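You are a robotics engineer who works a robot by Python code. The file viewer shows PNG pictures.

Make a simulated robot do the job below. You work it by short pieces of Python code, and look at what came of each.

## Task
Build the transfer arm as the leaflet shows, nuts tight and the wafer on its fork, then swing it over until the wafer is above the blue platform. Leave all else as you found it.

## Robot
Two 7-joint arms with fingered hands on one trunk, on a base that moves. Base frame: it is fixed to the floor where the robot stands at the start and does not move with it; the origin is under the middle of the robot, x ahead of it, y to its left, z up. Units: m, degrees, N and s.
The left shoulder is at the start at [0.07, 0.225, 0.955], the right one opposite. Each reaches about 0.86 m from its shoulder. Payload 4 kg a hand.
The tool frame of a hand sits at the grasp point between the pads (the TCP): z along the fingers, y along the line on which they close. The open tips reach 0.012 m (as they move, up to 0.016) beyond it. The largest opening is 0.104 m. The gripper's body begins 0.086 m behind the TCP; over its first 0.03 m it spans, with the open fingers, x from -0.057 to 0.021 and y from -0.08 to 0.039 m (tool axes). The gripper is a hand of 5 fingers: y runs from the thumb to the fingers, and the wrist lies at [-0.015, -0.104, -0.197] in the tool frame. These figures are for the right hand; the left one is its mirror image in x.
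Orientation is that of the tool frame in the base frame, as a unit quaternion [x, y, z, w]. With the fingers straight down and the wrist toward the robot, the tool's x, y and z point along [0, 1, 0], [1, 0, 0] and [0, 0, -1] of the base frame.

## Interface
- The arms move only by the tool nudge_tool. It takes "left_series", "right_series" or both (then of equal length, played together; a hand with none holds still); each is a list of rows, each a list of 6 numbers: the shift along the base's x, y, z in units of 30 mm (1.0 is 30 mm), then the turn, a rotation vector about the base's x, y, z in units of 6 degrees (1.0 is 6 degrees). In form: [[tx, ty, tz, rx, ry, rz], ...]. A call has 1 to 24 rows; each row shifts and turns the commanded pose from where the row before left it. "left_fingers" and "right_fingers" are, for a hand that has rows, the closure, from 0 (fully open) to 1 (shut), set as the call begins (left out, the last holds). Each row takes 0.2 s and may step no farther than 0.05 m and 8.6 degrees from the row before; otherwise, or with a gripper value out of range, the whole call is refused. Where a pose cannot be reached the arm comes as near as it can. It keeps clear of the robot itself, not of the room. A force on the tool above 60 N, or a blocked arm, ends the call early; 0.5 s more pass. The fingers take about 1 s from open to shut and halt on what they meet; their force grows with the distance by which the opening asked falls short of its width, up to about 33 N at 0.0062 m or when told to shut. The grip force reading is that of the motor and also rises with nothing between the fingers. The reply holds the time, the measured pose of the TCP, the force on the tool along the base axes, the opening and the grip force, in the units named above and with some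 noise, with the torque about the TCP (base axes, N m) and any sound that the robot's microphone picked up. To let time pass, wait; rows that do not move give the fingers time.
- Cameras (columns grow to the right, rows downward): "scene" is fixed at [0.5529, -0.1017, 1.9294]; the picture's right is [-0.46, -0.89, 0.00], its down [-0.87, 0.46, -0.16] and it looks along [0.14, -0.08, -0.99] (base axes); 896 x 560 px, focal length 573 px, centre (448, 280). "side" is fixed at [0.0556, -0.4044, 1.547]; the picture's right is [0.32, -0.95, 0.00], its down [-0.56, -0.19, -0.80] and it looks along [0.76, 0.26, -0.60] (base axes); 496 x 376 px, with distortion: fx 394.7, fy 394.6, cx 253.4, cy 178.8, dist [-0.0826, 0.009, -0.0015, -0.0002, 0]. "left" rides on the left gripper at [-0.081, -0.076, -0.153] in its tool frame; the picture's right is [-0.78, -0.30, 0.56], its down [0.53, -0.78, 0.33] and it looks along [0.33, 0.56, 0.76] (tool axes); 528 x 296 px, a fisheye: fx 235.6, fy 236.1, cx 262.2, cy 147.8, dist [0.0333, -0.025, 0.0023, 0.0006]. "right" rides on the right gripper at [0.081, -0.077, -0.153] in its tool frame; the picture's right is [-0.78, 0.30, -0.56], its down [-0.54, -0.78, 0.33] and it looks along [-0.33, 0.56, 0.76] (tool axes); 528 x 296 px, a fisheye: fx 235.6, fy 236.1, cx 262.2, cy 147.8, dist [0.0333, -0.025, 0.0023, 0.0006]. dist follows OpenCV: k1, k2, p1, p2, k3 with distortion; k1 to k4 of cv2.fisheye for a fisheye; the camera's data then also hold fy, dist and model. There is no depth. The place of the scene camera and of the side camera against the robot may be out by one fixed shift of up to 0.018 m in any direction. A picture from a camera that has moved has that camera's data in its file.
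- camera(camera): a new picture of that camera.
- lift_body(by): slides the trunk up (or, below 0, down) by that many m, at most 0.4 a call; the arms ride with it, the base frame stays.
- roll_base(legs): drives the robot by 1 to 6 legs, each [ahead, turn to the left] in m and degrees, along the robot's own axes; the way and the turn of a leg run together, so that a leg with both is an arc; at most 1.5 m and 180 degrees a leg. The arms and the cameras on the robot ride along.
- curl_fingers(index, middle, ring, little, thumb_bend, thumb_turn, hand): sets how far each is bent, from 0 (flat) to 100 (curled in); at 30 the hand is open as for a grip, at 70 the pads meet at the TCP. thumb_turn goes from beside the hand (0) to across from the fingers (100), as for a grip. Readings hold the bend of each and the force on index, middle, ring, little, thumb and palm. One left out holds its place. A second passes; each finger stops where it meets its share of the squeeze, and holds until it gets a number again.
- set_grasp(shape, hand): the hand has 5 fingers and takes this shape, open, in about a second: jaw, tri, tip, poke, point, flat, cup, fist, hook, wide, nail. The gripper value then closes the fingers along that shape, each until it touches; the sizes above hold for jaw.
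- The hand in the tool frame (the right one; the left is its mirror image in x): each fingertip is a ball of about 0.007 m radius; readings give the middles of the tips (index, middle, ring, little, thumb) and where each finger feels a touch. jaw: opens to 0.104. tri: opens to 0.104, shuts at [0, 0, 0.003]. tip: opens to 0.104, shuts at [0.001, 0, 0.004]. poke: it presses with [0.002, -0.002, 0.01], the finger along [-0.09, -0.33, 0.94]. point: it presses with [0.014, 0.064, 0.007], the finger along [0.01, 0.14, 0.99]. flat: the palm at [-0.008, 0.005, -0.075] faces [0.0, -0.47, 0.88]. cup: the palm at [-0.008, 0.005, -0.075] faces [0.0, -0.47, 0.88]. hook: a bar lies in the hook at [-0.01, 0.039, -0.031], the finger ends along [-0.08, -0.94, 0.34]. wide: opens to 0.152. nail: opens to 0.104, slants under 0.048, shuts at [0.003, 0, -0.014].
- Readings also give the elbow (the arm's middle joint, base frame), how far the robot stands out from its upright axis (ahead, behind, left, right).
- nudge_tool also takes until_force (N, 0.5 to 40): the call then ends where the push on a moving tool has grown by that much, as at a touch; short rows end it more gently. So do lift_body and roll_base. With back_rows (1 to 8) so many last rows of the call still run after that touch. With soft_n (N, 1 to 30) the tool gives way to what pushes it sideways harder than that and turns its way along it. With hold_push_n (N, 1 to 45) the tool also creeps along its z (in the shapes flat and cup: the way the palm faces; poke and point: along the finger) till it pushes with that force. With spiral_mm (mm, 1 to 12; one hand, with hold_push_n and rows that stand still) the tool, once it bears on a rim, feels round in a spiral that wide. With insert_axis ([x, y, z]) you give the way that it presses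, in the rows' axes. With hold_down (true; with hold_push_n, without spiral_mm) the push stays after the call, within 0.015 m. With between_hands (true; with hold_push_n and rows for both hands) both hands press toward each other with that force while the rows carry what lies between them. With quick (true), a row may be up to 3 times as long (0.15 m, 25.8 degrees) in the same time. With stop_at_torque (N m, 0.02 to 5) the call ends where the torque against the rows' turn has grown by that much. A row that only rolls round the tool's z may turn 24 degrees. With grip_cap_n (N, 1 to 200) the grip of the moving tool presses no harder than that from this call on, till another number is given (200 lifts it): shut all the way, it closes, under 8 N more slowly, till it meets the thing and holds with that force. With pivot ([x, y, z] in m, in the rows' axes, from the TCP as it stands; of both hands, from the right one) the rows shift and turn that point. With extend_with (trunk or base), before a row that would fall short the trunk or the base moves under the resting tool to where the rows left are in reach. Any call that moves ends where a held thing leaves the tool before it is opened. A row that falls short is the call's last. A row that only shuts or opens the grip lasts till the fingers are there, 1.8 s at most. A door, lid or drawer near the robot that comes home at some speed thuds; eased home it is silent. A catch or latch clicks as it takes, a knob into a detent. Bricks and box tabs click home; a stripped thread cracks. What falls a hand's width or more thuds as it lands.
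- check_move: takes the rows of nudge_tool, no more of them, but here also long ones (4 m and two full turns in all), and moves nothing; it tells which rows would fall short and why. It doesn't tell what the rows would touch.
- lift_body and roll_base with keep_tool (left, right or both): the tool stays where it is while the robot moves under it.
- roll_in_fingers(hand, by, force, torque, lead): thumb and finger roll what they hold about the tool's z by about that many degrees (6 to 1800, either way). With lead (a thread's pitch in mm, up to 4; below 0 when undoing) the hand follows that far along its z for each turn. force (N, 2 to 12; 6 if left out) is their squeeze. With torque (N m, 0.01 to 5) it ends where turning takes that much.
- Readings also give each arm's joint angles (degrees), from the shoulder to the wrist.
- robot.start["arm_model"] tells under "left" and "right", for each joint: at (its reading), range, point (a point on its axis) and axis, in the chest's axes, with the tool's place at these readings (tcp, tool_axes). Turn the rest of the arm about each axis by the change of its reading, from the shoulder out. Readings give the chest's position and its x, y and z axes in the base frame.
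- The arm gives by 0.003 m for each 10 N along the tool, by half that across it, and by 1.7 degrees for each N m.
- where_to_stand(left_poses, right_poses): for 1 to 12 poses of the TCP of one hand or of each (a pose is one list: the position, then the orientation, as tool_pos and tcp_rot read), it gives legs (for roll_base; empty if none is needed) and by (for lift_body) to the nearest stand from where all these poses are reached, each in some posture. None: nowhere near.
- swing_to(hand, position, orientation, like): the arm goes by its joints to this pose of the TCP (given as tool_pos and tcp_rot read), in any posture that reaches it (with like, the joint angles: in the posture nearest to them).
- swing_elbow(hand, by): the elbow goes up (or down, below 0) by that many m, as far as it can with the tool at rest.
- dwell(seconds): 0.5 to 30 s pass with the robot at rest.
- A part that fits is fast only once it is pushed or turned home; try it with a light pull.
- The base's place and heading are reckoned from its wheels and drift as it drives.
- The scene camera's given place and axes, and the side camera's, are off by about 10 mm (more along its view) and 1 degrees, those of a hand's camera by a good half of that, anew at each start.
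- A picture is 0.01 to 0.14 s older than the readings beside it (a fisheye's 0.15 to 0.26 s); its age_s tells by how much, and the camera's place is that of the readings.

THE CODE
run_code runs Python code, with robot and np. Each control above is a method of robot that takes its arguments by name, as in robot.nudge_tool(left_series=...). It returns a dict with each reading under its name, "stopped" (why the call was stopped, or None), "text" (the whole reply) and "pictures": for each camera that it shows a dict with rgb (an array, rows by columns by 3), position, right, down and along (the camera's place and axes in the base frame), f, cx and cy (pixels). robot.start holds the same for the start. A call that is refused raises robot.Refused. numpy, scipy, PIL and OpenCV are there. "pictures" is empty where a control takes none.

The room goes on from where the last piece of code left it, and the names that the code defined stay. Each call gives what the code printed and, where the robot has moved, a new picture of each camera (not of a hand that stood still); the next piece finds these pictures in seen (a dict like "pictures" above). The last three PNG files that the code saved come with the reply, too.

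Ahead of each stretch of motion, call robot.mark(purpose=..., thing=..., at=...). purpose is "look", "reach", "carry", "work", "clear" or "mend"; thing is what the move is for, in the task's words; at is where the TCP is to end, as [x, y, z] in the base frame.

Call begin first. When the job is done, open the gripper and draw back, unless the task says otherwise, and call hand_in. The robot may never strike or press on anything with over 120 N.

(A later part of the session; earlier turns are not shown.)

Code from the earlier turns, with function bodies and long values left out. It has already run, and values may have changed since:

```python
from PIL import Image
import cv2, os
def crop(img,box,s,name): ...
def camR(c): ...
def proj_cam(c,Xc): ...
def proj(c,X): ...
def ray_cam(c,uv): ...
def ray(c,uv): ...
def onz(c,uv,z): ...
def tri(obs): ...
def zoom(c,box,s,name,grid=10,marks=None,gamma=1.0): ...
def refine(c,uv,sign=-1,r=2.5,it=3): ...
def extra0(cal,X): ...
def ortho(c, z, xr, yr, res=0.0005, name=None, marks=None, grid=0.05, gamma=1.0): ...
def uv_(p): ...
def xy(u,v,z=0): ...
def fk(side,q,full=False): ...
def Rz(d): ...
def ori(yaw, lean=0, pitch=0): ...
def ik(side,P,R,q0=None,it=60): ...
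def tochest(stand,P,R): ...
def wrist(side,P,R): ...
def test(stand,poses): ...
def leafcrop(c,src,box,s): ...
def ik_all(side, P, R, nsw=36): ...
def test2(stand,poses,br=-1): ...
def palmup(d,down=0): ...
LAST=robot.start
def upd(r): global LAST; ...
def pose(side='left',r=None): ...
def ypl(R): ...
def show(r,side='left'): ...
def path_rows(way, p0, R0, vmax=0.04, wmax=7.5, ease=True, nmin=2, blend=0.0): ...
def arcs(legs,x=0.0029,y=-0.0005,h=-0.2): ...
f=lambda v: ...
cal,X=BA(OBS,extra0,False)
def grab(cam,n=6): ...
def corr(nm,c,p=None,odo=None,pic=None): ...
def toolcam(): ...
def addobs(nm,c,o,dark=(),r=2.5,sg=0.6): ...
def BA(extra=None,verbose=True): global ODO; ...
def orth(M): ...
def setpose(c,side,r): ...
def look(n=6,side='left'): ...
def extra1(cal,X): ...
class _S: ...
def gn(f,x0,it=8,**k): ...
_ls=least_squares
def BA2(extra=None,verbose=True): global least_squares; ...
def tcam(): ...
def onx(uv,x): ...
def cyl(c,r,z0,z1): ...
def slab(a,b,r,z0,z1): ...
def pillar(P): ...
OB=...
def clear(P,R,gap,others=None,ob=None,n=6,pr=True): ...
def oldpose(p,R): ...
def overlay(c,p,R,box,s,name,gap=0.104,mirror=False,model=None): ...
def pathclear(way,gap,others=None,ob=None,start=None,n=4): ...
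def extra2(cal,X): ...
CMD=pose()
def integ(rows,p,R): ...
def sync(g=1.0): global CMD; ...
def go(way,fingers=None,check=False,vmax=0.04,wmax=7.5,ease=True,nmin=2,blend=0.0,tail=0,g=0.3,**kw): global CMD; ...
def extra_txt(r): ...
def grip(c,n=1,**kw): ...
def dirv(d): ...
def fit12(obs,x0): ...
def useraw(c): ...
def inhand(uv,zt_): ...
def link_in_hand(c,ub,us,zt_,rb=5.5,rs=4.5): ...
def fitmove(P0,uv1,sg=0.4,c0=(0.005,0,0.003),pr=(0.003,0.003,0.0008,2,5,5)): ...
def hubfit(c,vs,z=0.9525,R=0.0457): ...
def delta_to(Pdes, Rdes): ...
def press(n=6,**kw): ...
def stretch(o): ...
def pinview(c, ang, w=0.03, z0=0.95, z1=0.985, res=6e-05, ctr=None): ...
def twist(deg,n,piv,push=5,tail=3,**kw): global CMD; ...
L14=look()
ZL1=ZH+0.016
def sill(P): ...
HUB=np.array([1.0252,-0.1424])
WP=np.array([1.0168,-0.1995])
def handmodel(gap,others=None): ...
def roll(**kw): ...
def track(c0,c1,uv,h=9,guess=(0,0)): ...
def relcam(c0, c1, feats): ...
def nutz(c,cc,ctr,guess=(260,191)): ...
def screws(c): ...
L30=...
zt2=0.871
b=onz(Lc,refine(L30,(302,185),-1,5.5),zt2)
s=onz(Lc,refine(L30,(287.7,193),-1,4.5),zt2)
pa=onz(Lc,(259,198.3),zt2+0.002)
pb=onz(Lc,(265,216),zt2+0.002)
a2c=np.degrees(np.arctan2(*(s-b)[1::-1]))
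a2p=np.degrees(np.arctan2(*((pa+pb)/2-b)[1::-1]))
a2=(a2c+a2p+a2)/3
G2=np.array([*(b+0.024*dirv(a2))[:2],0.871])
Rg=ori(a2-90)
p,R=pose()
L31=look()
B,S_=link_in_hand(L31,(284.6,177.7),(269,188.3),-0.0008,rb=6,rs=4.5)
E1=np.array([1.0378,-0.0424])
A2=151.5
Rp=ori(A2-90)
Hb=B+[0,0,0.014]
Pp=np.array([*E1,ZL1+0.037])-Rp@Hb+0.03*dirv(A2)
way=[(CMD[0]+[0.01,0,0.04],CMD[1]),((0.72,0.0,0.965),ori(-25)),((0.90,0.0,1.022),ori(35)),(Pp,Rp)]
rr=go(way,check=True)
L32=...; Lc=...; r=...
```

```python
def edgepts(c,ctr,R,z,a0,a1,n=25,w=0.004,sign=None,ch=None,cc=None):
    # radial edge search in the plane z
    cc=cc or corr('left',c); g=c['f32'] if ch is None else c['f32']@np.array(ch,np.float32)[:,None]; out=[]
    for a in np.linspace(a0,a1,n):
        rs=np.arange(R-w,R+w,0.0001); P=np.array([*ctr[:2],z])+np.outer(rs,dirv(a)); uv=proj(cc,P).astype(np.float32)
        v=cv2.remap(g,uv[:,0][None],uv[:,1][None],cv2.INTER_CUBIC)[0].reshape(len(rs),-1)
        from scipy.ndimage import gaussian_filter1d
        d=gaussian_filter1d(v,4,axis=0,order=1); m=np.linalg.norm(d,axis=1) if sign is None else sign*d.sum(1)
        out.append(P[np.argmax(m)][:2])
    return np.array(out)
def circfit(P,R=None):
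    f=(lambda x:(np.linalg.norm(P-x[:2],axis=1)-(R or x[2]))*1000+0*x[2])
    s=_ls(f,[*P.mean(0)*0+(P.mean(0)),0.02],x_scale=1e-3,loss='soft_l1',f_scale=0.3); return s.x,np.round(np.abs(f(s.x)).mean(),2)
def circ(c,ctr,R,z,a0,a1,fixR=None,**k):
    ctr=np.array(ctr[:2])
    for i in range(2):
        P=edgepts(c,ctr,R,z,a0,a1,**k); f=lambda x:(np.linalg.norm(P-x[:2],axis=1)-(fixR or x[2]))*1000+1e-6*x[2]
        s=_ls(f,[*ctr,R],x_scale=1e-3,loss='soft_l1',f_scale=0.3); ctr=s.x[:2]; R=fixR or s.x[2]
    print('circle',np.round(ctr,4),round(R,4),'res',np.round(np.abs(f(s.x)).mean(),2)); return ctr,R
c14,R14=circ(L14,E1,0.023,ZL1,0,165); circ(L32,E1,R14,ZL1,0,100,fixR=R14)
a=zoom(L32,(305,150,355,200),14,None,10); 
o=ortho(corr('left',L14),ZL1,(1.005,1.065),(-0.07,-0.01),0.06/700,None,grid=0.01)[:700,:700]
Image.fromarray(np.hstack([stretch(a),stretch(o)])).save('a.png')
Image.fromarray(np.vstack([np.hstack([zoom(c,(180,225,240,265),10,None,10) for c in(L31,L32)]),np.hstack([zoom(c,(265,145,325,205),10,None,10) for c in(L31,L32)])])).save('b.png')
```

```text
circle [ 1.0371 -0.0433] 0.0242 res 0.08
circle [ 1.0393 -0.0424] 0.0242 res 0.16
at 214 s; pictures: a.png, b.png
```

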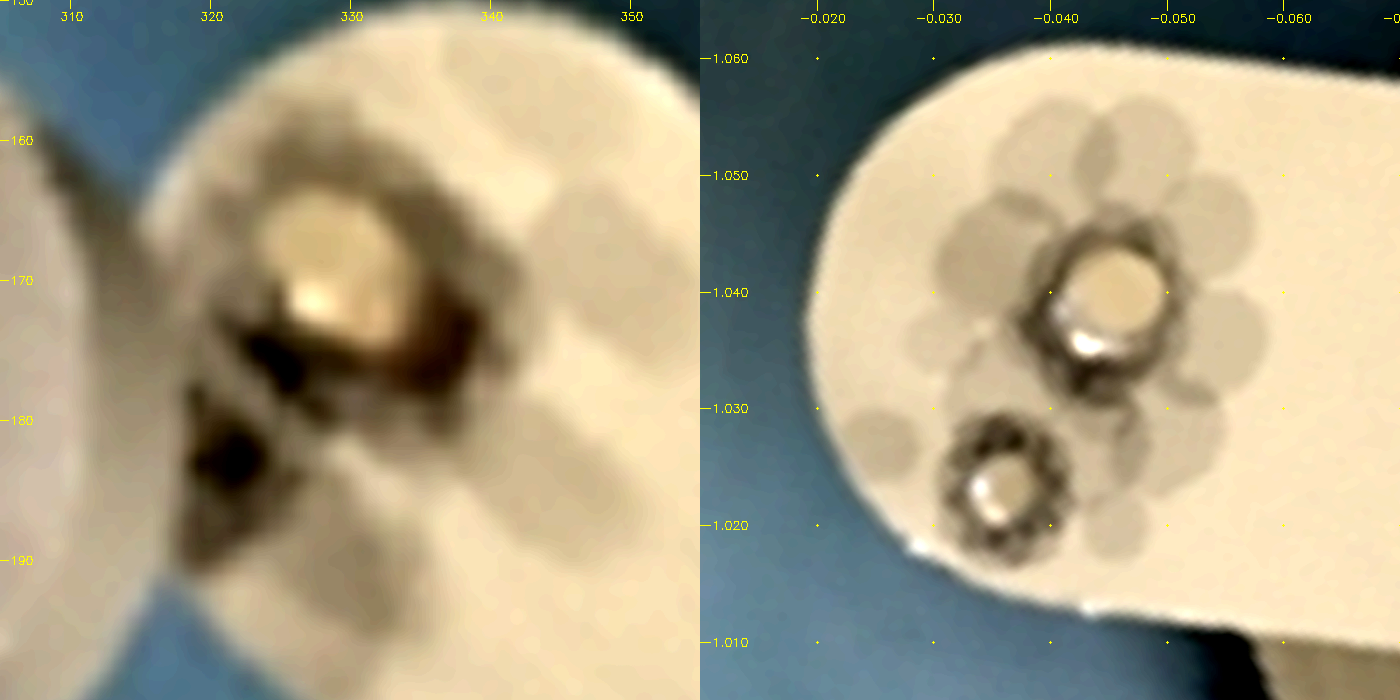

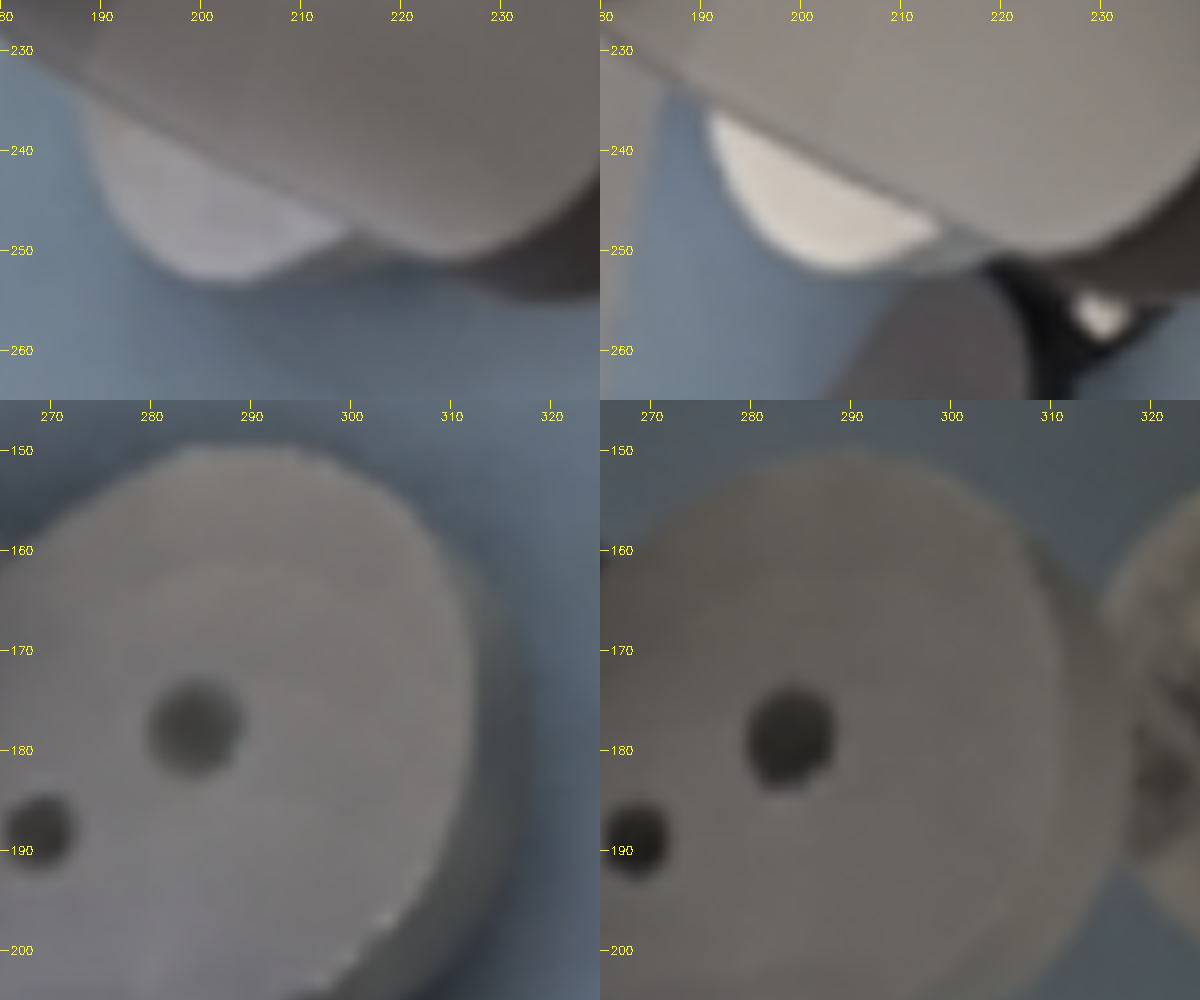

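```python
P0=[inhand((284.44,177.83),-0.0008),inhand((268.9,188.26),-0.0008),inhand((196,248),-0.0008),inhand((305,165),-0.0008)]
T,dR=fitmove(P0,[(284.02,178.83),(268.6,189.12),(198.2,247.1),(304.2,165.8)],sg=[0.2,0.2,0.4,0.6])
Hb=T(P0[0]+[0,0,0.014]); print(Hb,onz(Lc,(327.7,167.3),ZL1+0.023))
E1n=(np.array([1.0393,-0.0424])+onz(Lc,(327.7,167.3),ZL1+0.023)[:2])/2
A2=151.8
Rd=ori(A2-90-2.5)@dR.T     # holes lie 2.5 deg counter-clockwise of the tool's x
Pd=np.array([*E1n,ZL1+0.029])-Rd@Hb
p,R=pose(); Pc=Pd+0.5*(CMD[0]-p); print(Pd,ypl(Rd))
r=go([(Pc+[0,0,0.003]+0.008*dirv(A2),Rd),(Pc,Rd)],vmax=0.012,tail=2,g=0)
L33=look()
F32=[(418.3,247.7,ZL1+0.017),(404,234,ZL1),(366,294,0.8745),(473,150,0.961),(370,266,0.9515),(340,151,ZL1),(478,111,0.857),(208,274,0.869)]
cc=relcam(L32,L33,[f for f in F32 if f[1]<285]); p,R=pose(); sh=cc['position']-corr('left',L33)['position']
B2,S2_=link_in_hand(L33,(284.6,177.7),(269,188.3),-0.0008,rb=6,rs=4.5)
def holeworld(cc,c,Hb_t):
    t=tcam(); Rw_=camR(cc)@camR(t).T; return cc['position']+Rw_@(Hb_t-t['position']),Rw_
hw,Rw_=holeworld(cc,L33,Hb); print('hole',hw,'err',E1n-hw[:2],'link ypl',ypl(Rw_@dR))
```

```text
move mm [ 0.  -0.5  0. ] deg [-0.02 -2.47  1.2 ] res [-0.3 -0.1  0.2 -0.1 -0.   0.1  0.4  0.4]
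[-0.02485558 -0.00031494  0.01194349] [ 1.03919422 -0.04226293  0.9905    ]
[ 1.01823551 -0.03008485  1.00950303] [ 6.05e+01 -2.47e+00  1.00e-02]
t 215.7 stop: None | pos [ 1.0184 -0.0305  1.0099] yaw/lean/pitch [60.79 -2.33 -0.13] F [-0.1, 0.2, -2.1] M [-0.04, -0.07, 0.02] gap 0.0371 grip 24.0
   q [60.6, 49.3, -74.0, 76.9, 39.6, -95.2, 111.8] elbow [0.7518, 0.1034, 1.272] ff [12.0, 6.6, 4.1, 0.0, 22.7, 0.0] chest z 1.3792
   meas-cmd mm [ 0.6 -0.5  0.5] deg [-0.19 -0.05  0.29]
   > left_mean force: [0.35, -0.59, -2.74]
   > left_touch: [[-0.0065, 0.0244, 0.0036], [0.0113, 0.0227, 0.0042], [0.0269, 0.0227, -0.0004], -, [-0.0004, -0.0244, 0.0024]]
   > left joints allow a turn about the tool's z of: [170.0, -70.0]
cam shift [-0.2  0.2 -3.7] [ 0.14  0.16 -0.3 ] res [0.3 0.1 1.1 6.5 5.4 2.4 1.1] [0.99 0.94 0.74 0.67 0.32 0.99 0.95]
px [283.96 178.93] [268.57 189.09] hole [-0.0237  0.0002 -0.0008] spacing 0.0158 angle from tool x -2.41
hole [ 1.03939169 -0.04192767  0.99351081] err [-0.00014458 -0.0004038 ] link ypl [59.29 -0.07 -0.1 ]
at 216 s; pictures: scene, left, side
```

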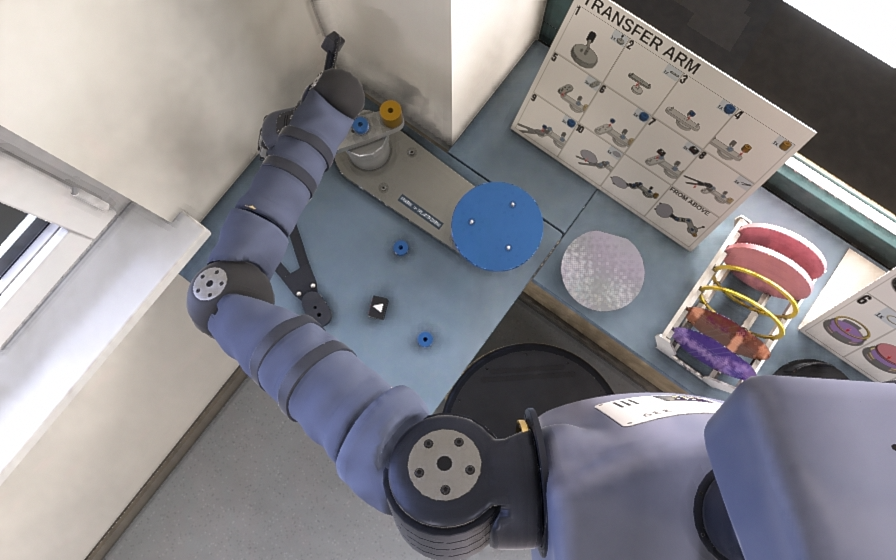

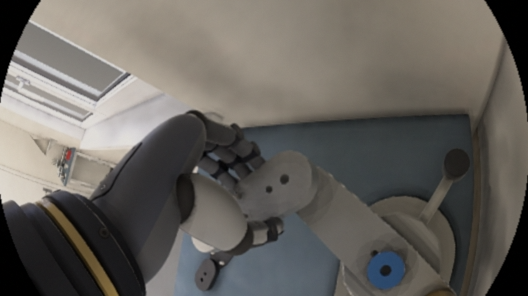

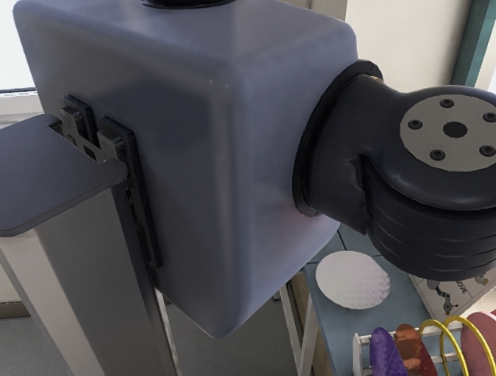

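```python
r=go([(CMD[0]-[0,0,0.032],CMD[1])],vmax=0.003,ease=False,until_force=4.5,g=0)
p,R=pose(); print('hole',p+R@Hb)
L34=look(4); link_in_hand(L34,(284.6,177.7),(269,188.3),-0.0008,rb=6,rs=4.5); zoom(L34,(170,120,400,296),6,'a.png',10,gamma=0.9);
```

```text
t 217.8 stop: stopped in row 8 (left hand): the force on the tool changed by as much as was asked; the commanded pose now lies on the row's line, as far along as the tool got | pos [ 1.0177 -0.0319  0.9939] yaw/lean/pitch [60.57 -2.25  0.  ] F [-0.3, -2.4, -0.9] M [-0.03, -0.07, -0.06] gap 0.0371 grip 23.8
   q [59.0, 48.4, -74.0, 75.4, 38.8, -93.4, 112.2] elbow [0.7527, 0.0992, 1.2666] ff [12.4, 6.8, 1.7, 0.0, 23.1, 0.1] chest z 1.3795
   meas-cmd mm [-0.1 -1.9 16.5] deg [-0.11 -0.19  0.06]
   > left_touch: [[-0.0058, 0.0241, 0.0039], [0.0109, 0.0233, 0.0041], [0.0279, 0.0228, 0.006], -, [0.0012, -0.024, 0.0032]]
   > left joints allow a turn about the tool's z of: [90.0, -60.0]
hole [ 1.03876712 -0.04414886  0.98098924]
px [279.64 179.  ] [266.5  189.24] hole [-0.0203  0.0022 -0.0008] spacing 0.0142 angle from tool x -7.13
at 218 s; pictures: scene, left, side, a.png
```

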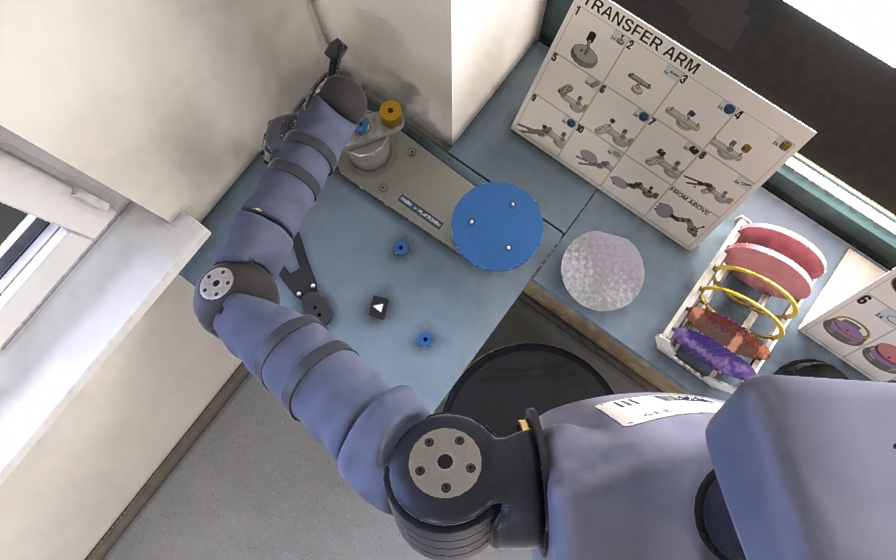

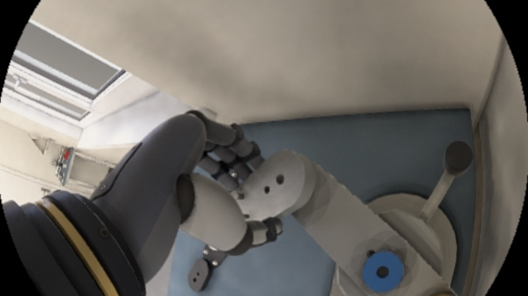

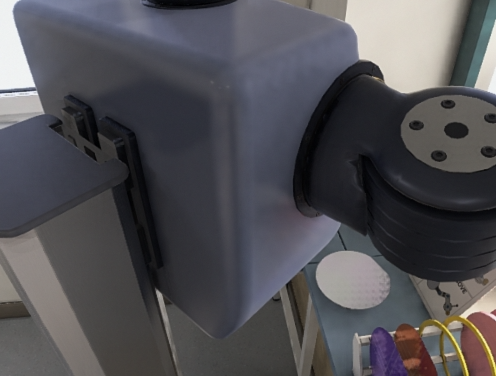

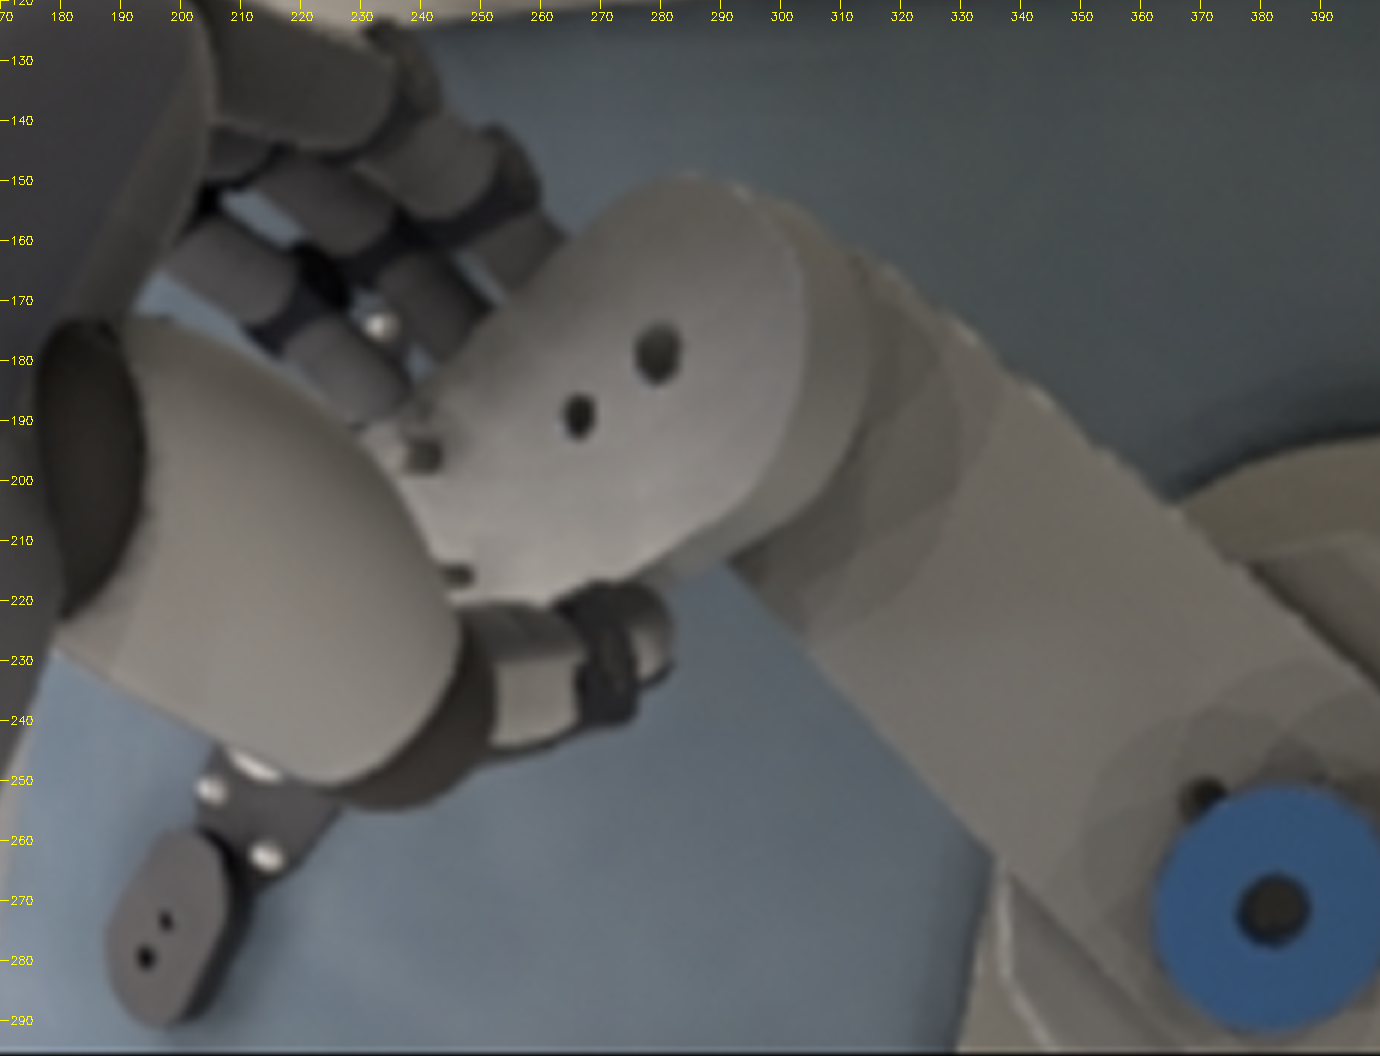

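```python
P0=[inhand((284.44,177.83),-0.0008),inhand((268.9,188.26),-0.0008),inhand((238.5,195.5),-0.0025),inhand((245.5,215.5),-0.0025)]
T,dR=fitmove(P0,[(279.64,179.0),(266.5,189.24),(240.7,196),(246.2,216)],sg=[0.2,0.2,0.6,0.6],c0=(0,0,0.0035),pr=(0.002,0.002,0.001,3,30,4))
p,R=pose(); print('hole bottom',p+R@T(P0[0]+[0,0,0.014]),'far end',p+R@T(P0[0]+[0.124,0,0.014]))
Rm=ori(48); Pm=np.array([0.885,-0.033,0.8705])
robot.mark(purpose="mend",thing="short link",at=Pm.tolist())
way=[(CMD[0]+[0,0,0.016],CMD[1]),((0.975,-0.018,1.012),CMD[1]),((0.90,-0.03,0.97),Rm),(Pm+[0,0,0.055],Rm)]
pathclear(way+[(Pm,Rm)],0.046,n=5)
r=go(way,blend=0.5,vmax=0.02,tail=1)
L35=look(4); link_in_hand(L35,(279.6,179),(266.5,189.2),-0.0008,rb=6,rs=4.5); zoom(L35,(170,120,400,296),6,'a.png',10,gamma=0.9);
```

```text
move mm [ 0.5 -0.1  0.1] deg [  0.77 -12.49   3.03] res [ 0.5 -0.3 -0.8  0.3  0.2 -0.2  0.6 -0.1]
hole bottom [ 1.03923748 -0.04486547  0.98515903] far end [0.93621899 0.02052433 0.96308272]
[(2.5, 'table', 'idxtip', [0.885, -0.033, 0.87]), (23.0, 'L1stud', 'idxtip', [1.018, -0.032, 1.004]), (26.6, 'L1', 'idxtip', [1.018, -0.032, 1.004]), (55.1, 'hub', 'thtip', [1.018, -0.032, 1.004]), (67.4, 'nut1', 'thtip', [1.018, -0.032, 1.004])]
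t 220.5 stop: None | pos [ 0.8864 -0.0308  0.9252] yaw/lean/pitch [48.06 -0.43 -0.16] F [-0.7, 0.2, -1.6] M [-0.04, -0.05, 0.02] gap 0.0371 grip 24.0
   q [44.4, 59.4, -79.7, 103.7, 28.4, -88.7, 126.4] elbow [0.7031, 0.1609, 1.2497] ff [13.7, 7.6, 1.9, 0.1, 22.4, 0.0] chest z 1.3804
   meas-cmd mm [ 1.4  2.2 -0.3] deg [0.16 0.43 0.06]
   > left_touch: [[-0.0065, 0.0238, 0.0034], [0.0098, 0.0226, 0.0036], [0.0284, 0.0216, 0.0071], -, [-0.0013, -0.0238, 0.0028]]
   > left joints allow a turn about the tool's z of: [90.0, -70.0]
px [279.78 176.48] [267.02 187.67] hole [-0.0212  0.0041 -0.0008] spacing 0.0143 angle from tool x -10.66
at 221 s; pictures: scene, left, side, a.png
```

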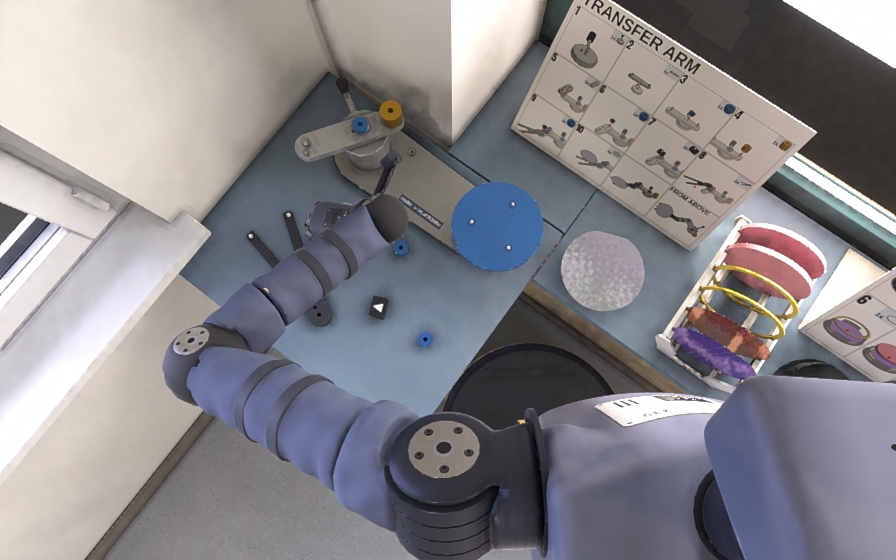

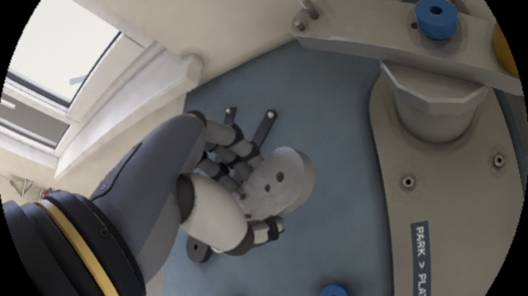

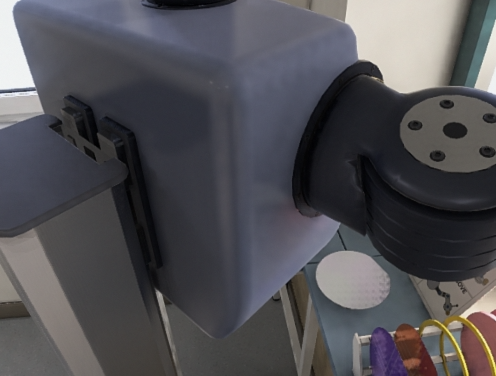

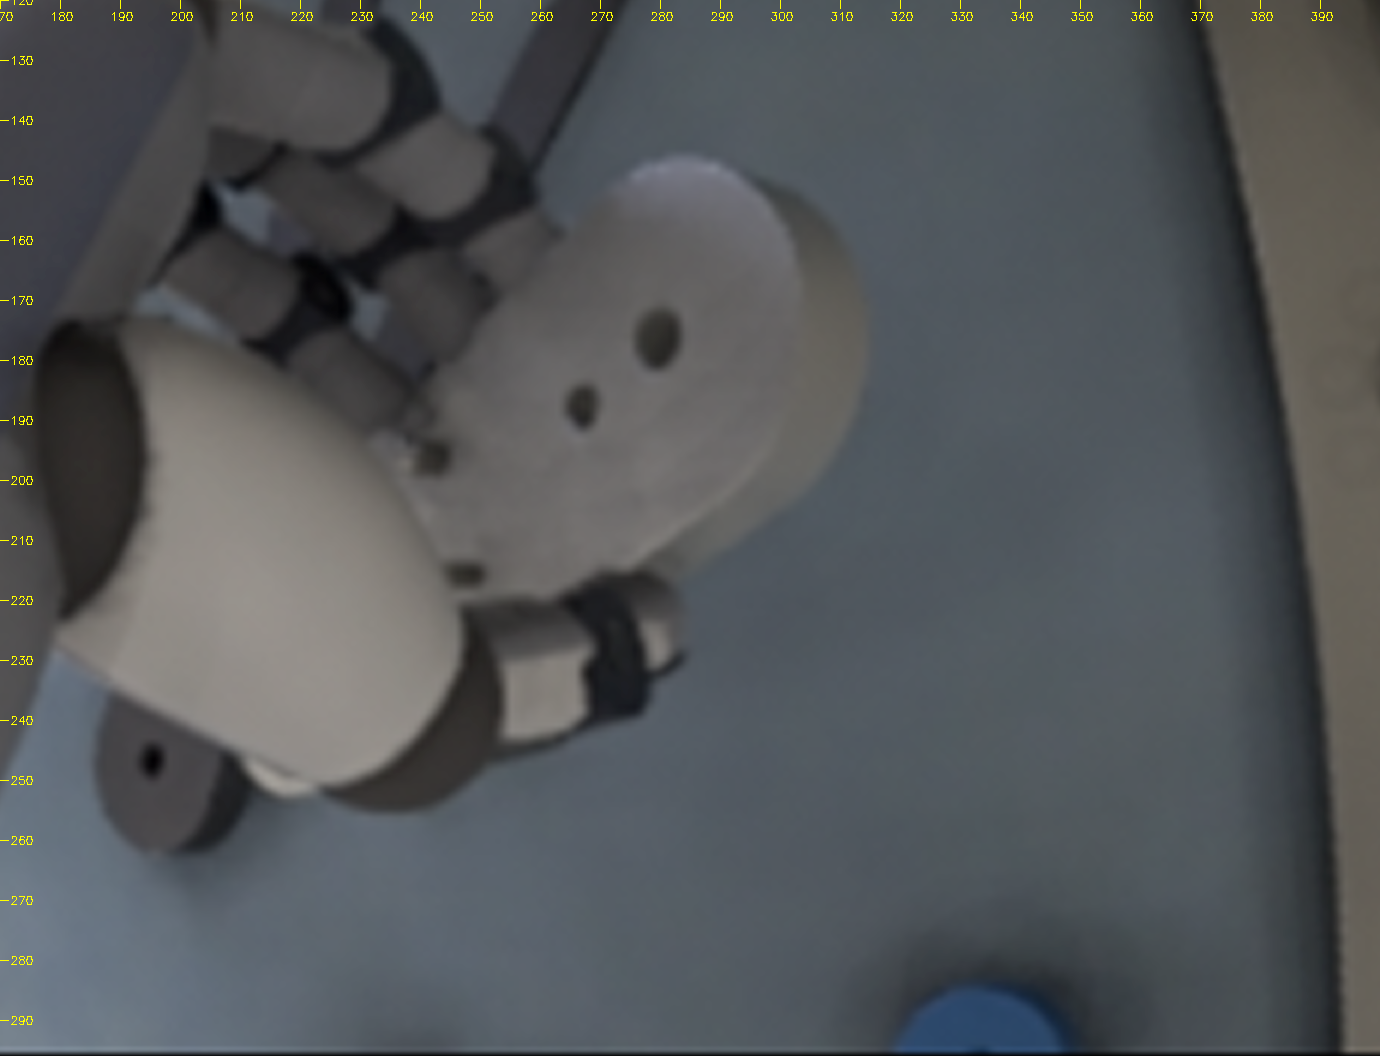

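```python
print(pose())
print(CMD)
print(LAST.keys())
print(LAST['text'])
```

```text
(array([ 0.8864, -0.0308,  0.9252]), array([[-0.74377734,  0.66838575, -0.007468  ],
       [ 0.66838575,  0.74380932,  0.00286247],
       [ 0.007468  , -0.00286247, -0.99996802]]))
(array([ 0.88542, -0.03234,  0.92541]), array([[-7.43340510e-01,  6.68909461e-01, -2.24012403e-03],
       [ 6.68909461e-01,  7.43343389e-01,  8.59522365e-04],
       [ 2.24012403e-03, -8.59522365e-04, -9.99997122e-01]]))
dict_keys(['stopped', 'text', 'time_s', 'left_tool_pos', 'left_tcp_rot', 'left_contact_force', 'left_moment', 'left_finger_gap', 'left_grasp_force', 'left_shape', 'left_bend', 'left_finger forces', 'left_fingertips', 'left_touch', 'left_joint angles', 'left_elbow', 'right_tool_pos', 'right_tcp_rot', 'right_contact_force', 'right_moment', 'right_finger_gap', 'right_grasp_force', 'right_shape', 'right_bend', 'right_finger forces', 'right_fingertips', 'right_joint angles', 'right_elbow', "left joints allow a turn about the tool's z of", 'trunk travel left (down, up)', 'robot x, y, heading', 'stands out', 'chest position', 'chest axes', 'pictures'])
time_s: 220.5
left_tool_pos: [0.8864, -0.0308, 0.9252]
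left_tcp_rot: [0.358, 0.934, 0.0, -0.004]
left_contact_force: [-0.7, 0.2, -1.6]
left_moment: [-0.04, -0.05, 0.02]
left_finger_gap: 0.0371
left_grasp_force: 24.0
left_shape: jaw
left_bend: [54.0, 54.0, 58.0, 58.0, 55.0, 100.0]
left_finger forces: [13.7, 7.6, 1.9, 0.1, 22.4, 0.0]
left_fingertips: [[-0.0053, 0.0284, 0.0038], [0.0106, 0.0288, 0.0039], [0.0272, 0.0238, 0.0002], [0.0433, 0.0239, -0.0121], [-0.0017, -0.028, 0.0029]]
left_touch: [[-0.0065, 0.0238, 0.0034], [0.0098, 0.0226, 0.0036], [0.0284, 0.0216, 0.0071], -, [-0.0013, -0.0238, 0.0028]]
left_joint angles: [44.4, 59.4, -79.7, 103.7, 28.4, -88.7, 126.4]
left_elbow: [0.7031, 0.1609, 1.2497]
right_tool_pos: [0.6394, -0.6053, 1.4875]
right_tcp_rot: [0.836, 0.548, 0.0, -0.001]
right_contact_force: [-0.3, -0.4, 0.0]
right_moment: [0.02, -0.02, 0.03]
right_finger_gap: 0.1035
right_grasp_force: 0.0
right_shape: jaw
right_bend: [30.0, 30.0, 30.0, 30.0, 30.0, 97.0]
right_finger forces: [0.0, 0.1, 0.1, 0.0, 0.0, 0.0]
right_fingertips: [[0.0059, 0.0576, 0.0019], [-0.0104, 0.0587, 0.0038], [-0.0284, 0.0596, -0.0001], [-0.0428, 0.0561, -0.0191], [0.0001, -0.0591, 0.0022]]
right_joint angles: [110.1, 48.4, -53.8, 106.9, -94.5, 115.4, -126.2]
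right_elbow: [0.3927, -0.7468, 1.4716]
left joints allow a turn about the tool's z of: [90.0, -70.0]
trunk travel left (down, up): [-0.876, 0.064]
robot x, y, heading: [0.3172, -0.2108, -23.6]
stands out: [0.53, 0.27, 0.571, 0.54]
chest position: [0.3169, -0.2124, 1.3804]
chest axes: [[0.9163, -0.4005, -0.0002], [0.4005, 0.9163, -0.0002], [0.0003, 0.0001, 1.0]]
at 221 s; pictures: none, as the robot has not moved
```

```python
c=look(6)
from PIL import Image
zoom(c,(130,60,400,296),4,'a.png',grid=20)
s=grab('scene',4)
Image.fromarray(np.clip(s['rgb'],0,255).astype(np.uint8)).save('s.png')
print(X.keys()); print(OB.keys())
```

```text
dict_keys(['Fb', 'Fs', 'L1b', 'L1s', 'L2b', 'L2s', 'W', 'f1', 'f2', 'f3', 'f4', 'nA', 'nB', 'nC', 'p1', 'p2', 'p3', 's1', 's2', 's3', 'tc', 'fc', 'hdt', 'hst', 'knob', 'sA', 'sB', 'sC', 'L1db', 'L1rb', 'L1rt', 'L1sb', 'L1st'])
dict_keys(['wall', 'pillar', 'table', 'hub', 'knob', 'lever', 'plate', 'platform', 'sill', 'L1', 'L1stud', 'nut1', 'weight'])
at 221 s; pictures: a.png, s.png
```

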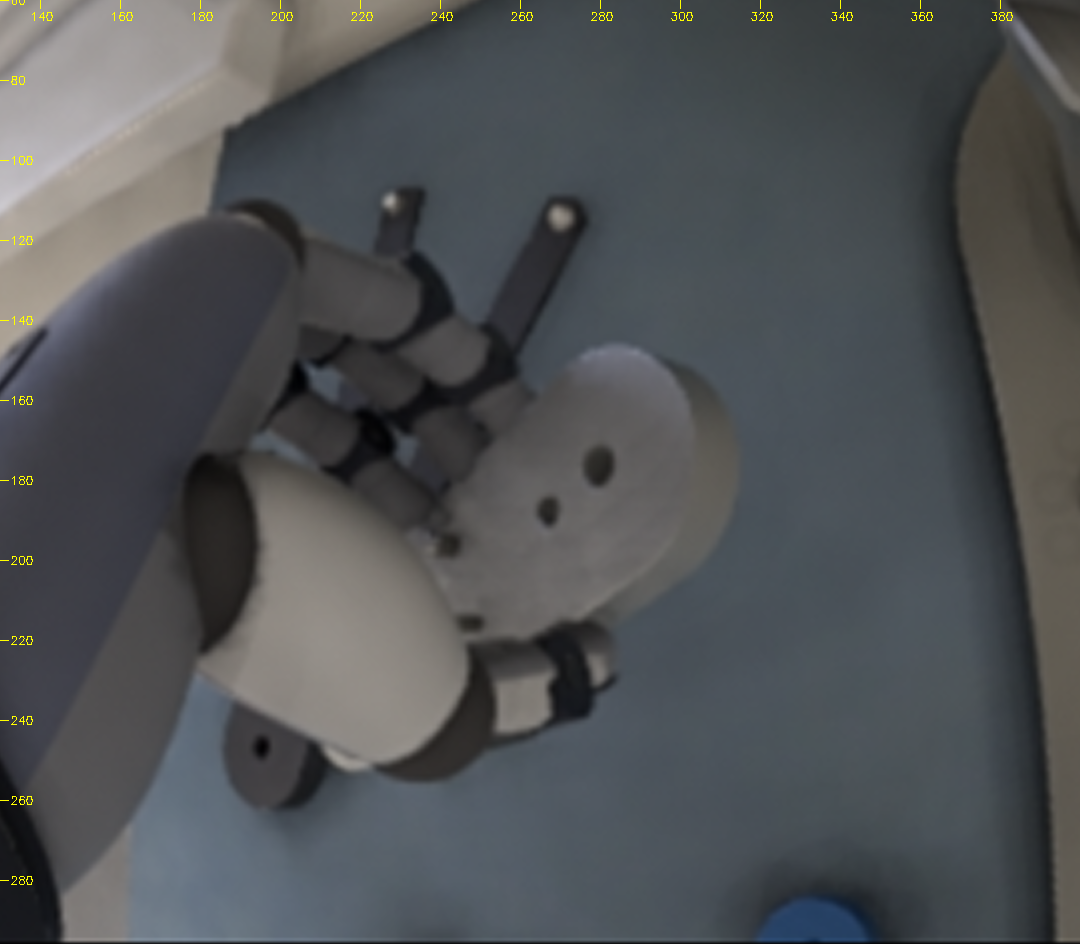

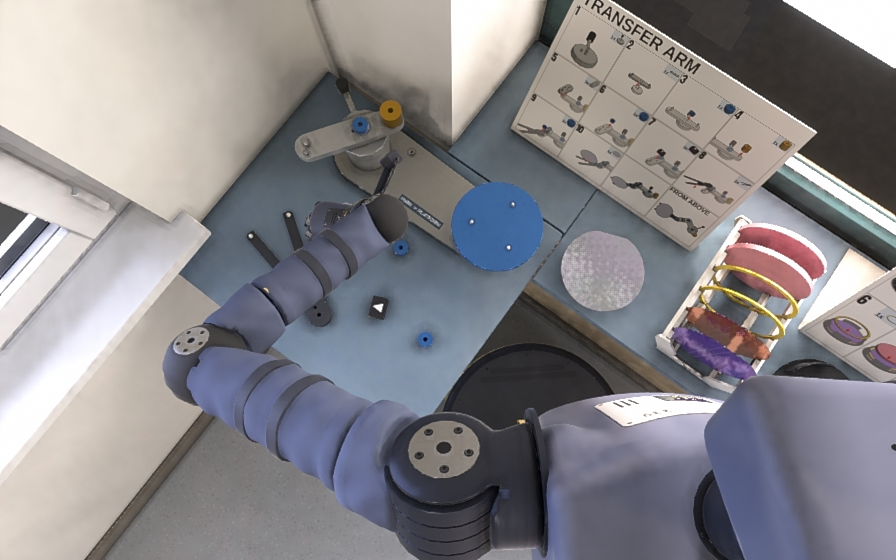

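```python
print(Pm,ypl(Rm))
```

```text
[ 0.885  -0.033   0.8705] [48. -0. -0.]
at 221 s; pictures: none, as the robot has not moved
```

```python
robot.mark(purpose='mend',thing='short link',at=[float(x) for x in Pm])
r=go([(Pm,Rm)],vmax=0.006,until_force=7,tail=1)
M1=look(6); zoom(M1,(130,60,400,296),4,'a.png',grid=20)
```

```text
t 223.5 stop: stopped in row 11 (left hand): the force on the tool changed by as much as was asked; the commanded pose now lies on the row's line, as far along as the tool got | pos [ 0.8837 -0.034   0.8812] yaw/lean/pitch [47.8  -0.38  0.35] F [-1.1, 0.7, 5.1] M [0.16, -0.09, 0.0] gap 0.0352 grip 24.2
   q [41.7, 55.0, -82.2, 96.5, 24.9, -84.2, 128.8] elbow [0.6994, 0.1483, 1.2314] ff [14.3, 8.5, 1.1, 0.0, 18.1, 0.0] chest z 1.3804
   meas-cmd mm [-1.3 -1.  10.7] deg [ 0.51  0.05 -0.2 ]
   > left_touch: [[-0.0072, 0.0252, 0.0111], [0.0108, 0.0263, 0.0117], [0.0238, 0.0177, 0.0007], -, [0.0009, -0.0197, 0.0026]]
   > left joints allow a turn about the tool's z of: [360.0, -90.0]
at 224 s; pictures: scene, left, side, a.png
```

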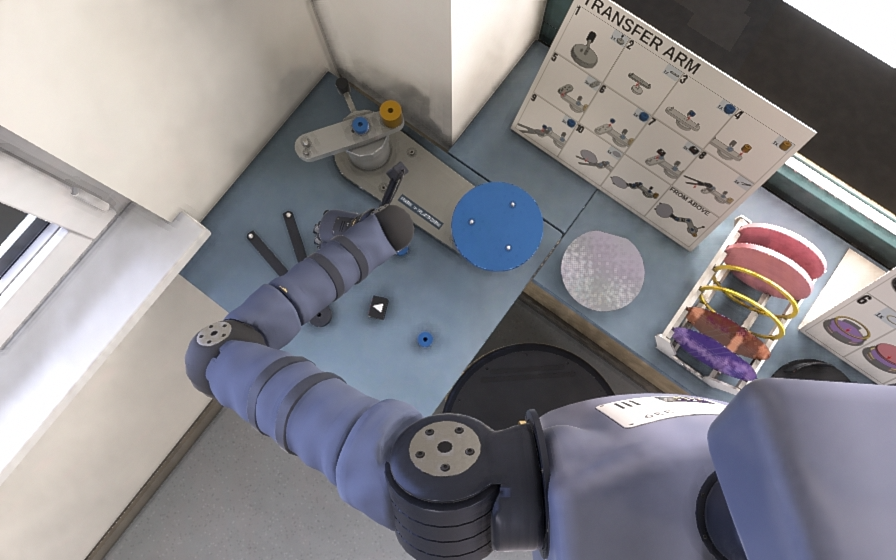

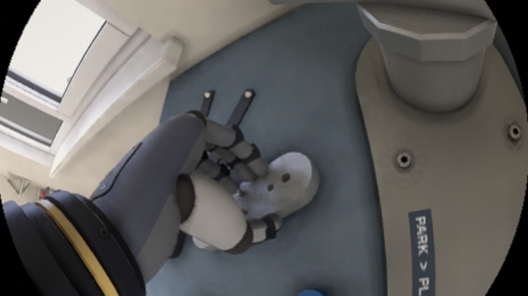

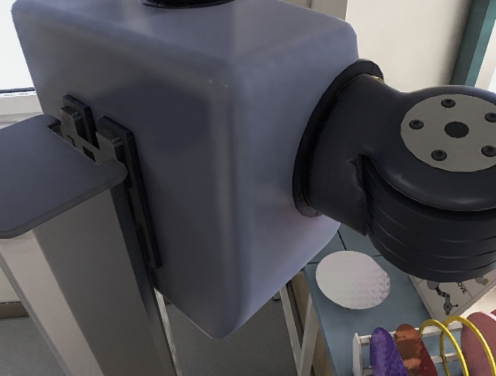

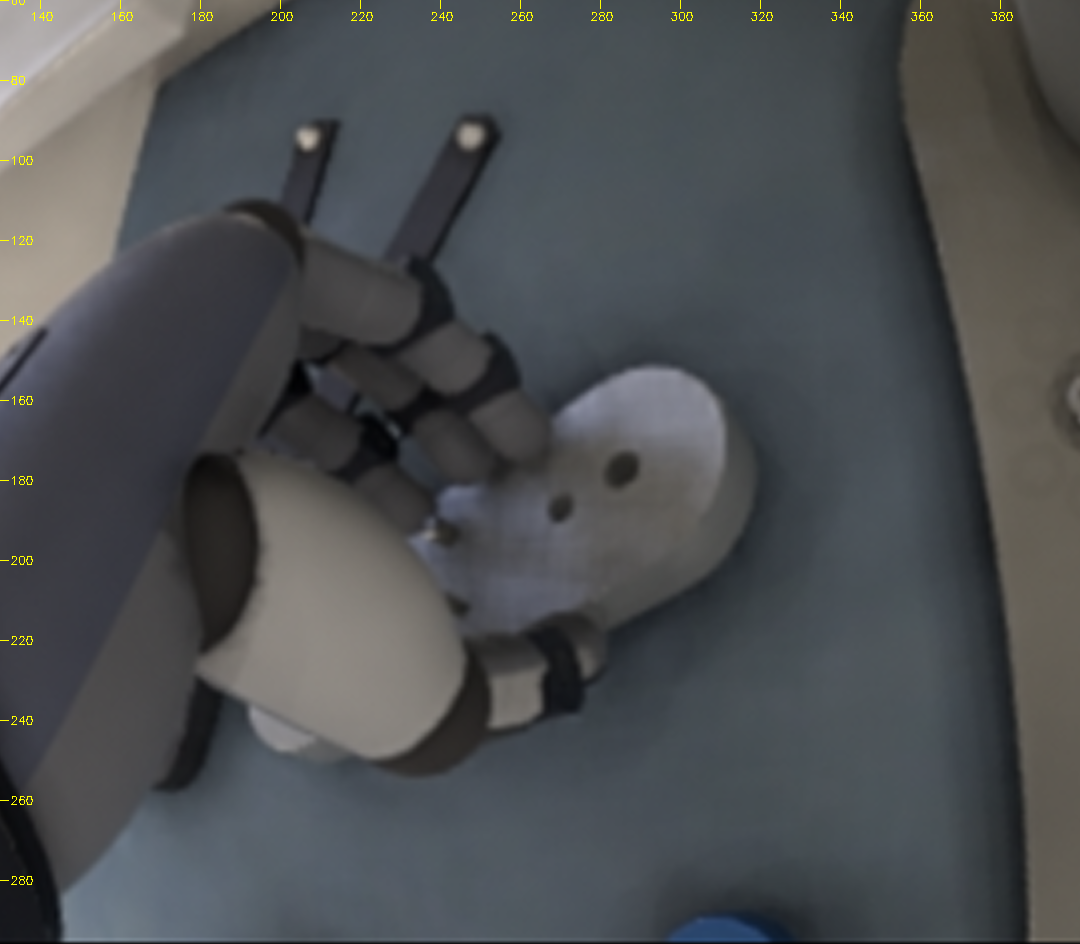

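```python
r=grip(0.36,3)
M2=look(6); zoom(M2,(130,60,400,296),4,'a.png',grid=20)
```

```text
t 226.1 stop: None | pos [ 0.8839 -0.0343  0.8814] yaw/lean/pitch [47.8  -0.38  0.35] F [-0.6, -1.0, 0.5] M [-0.02, 0.01, 0.01] gap 0.0658 grip 0.1
   q [41.6, 55.0, -82.0, 96.8, 24.8, -84.4, 128.9] elbow [0.6994, 0.1483, 1.2314] ff [0.1, 0.1, 0.1, 0.1, 0.0, 0.0] chest z 1.3805
   tips [[-0.006, 0.0411, 0.0038], [0.0108, 0.0409, 0.0042], [0.0277, 0.0398, -0.001], [0.0432, 0.0422, -0.0122], [-0.0002, -0.0407, 0.0025]]
   > left_mean force: [-0.14, -0.25, -0.11]
   > left joints allow a turn about the tool's z of: [360.0, -90.0]
at 226 s; pictures: scene, left, side, a.png
```

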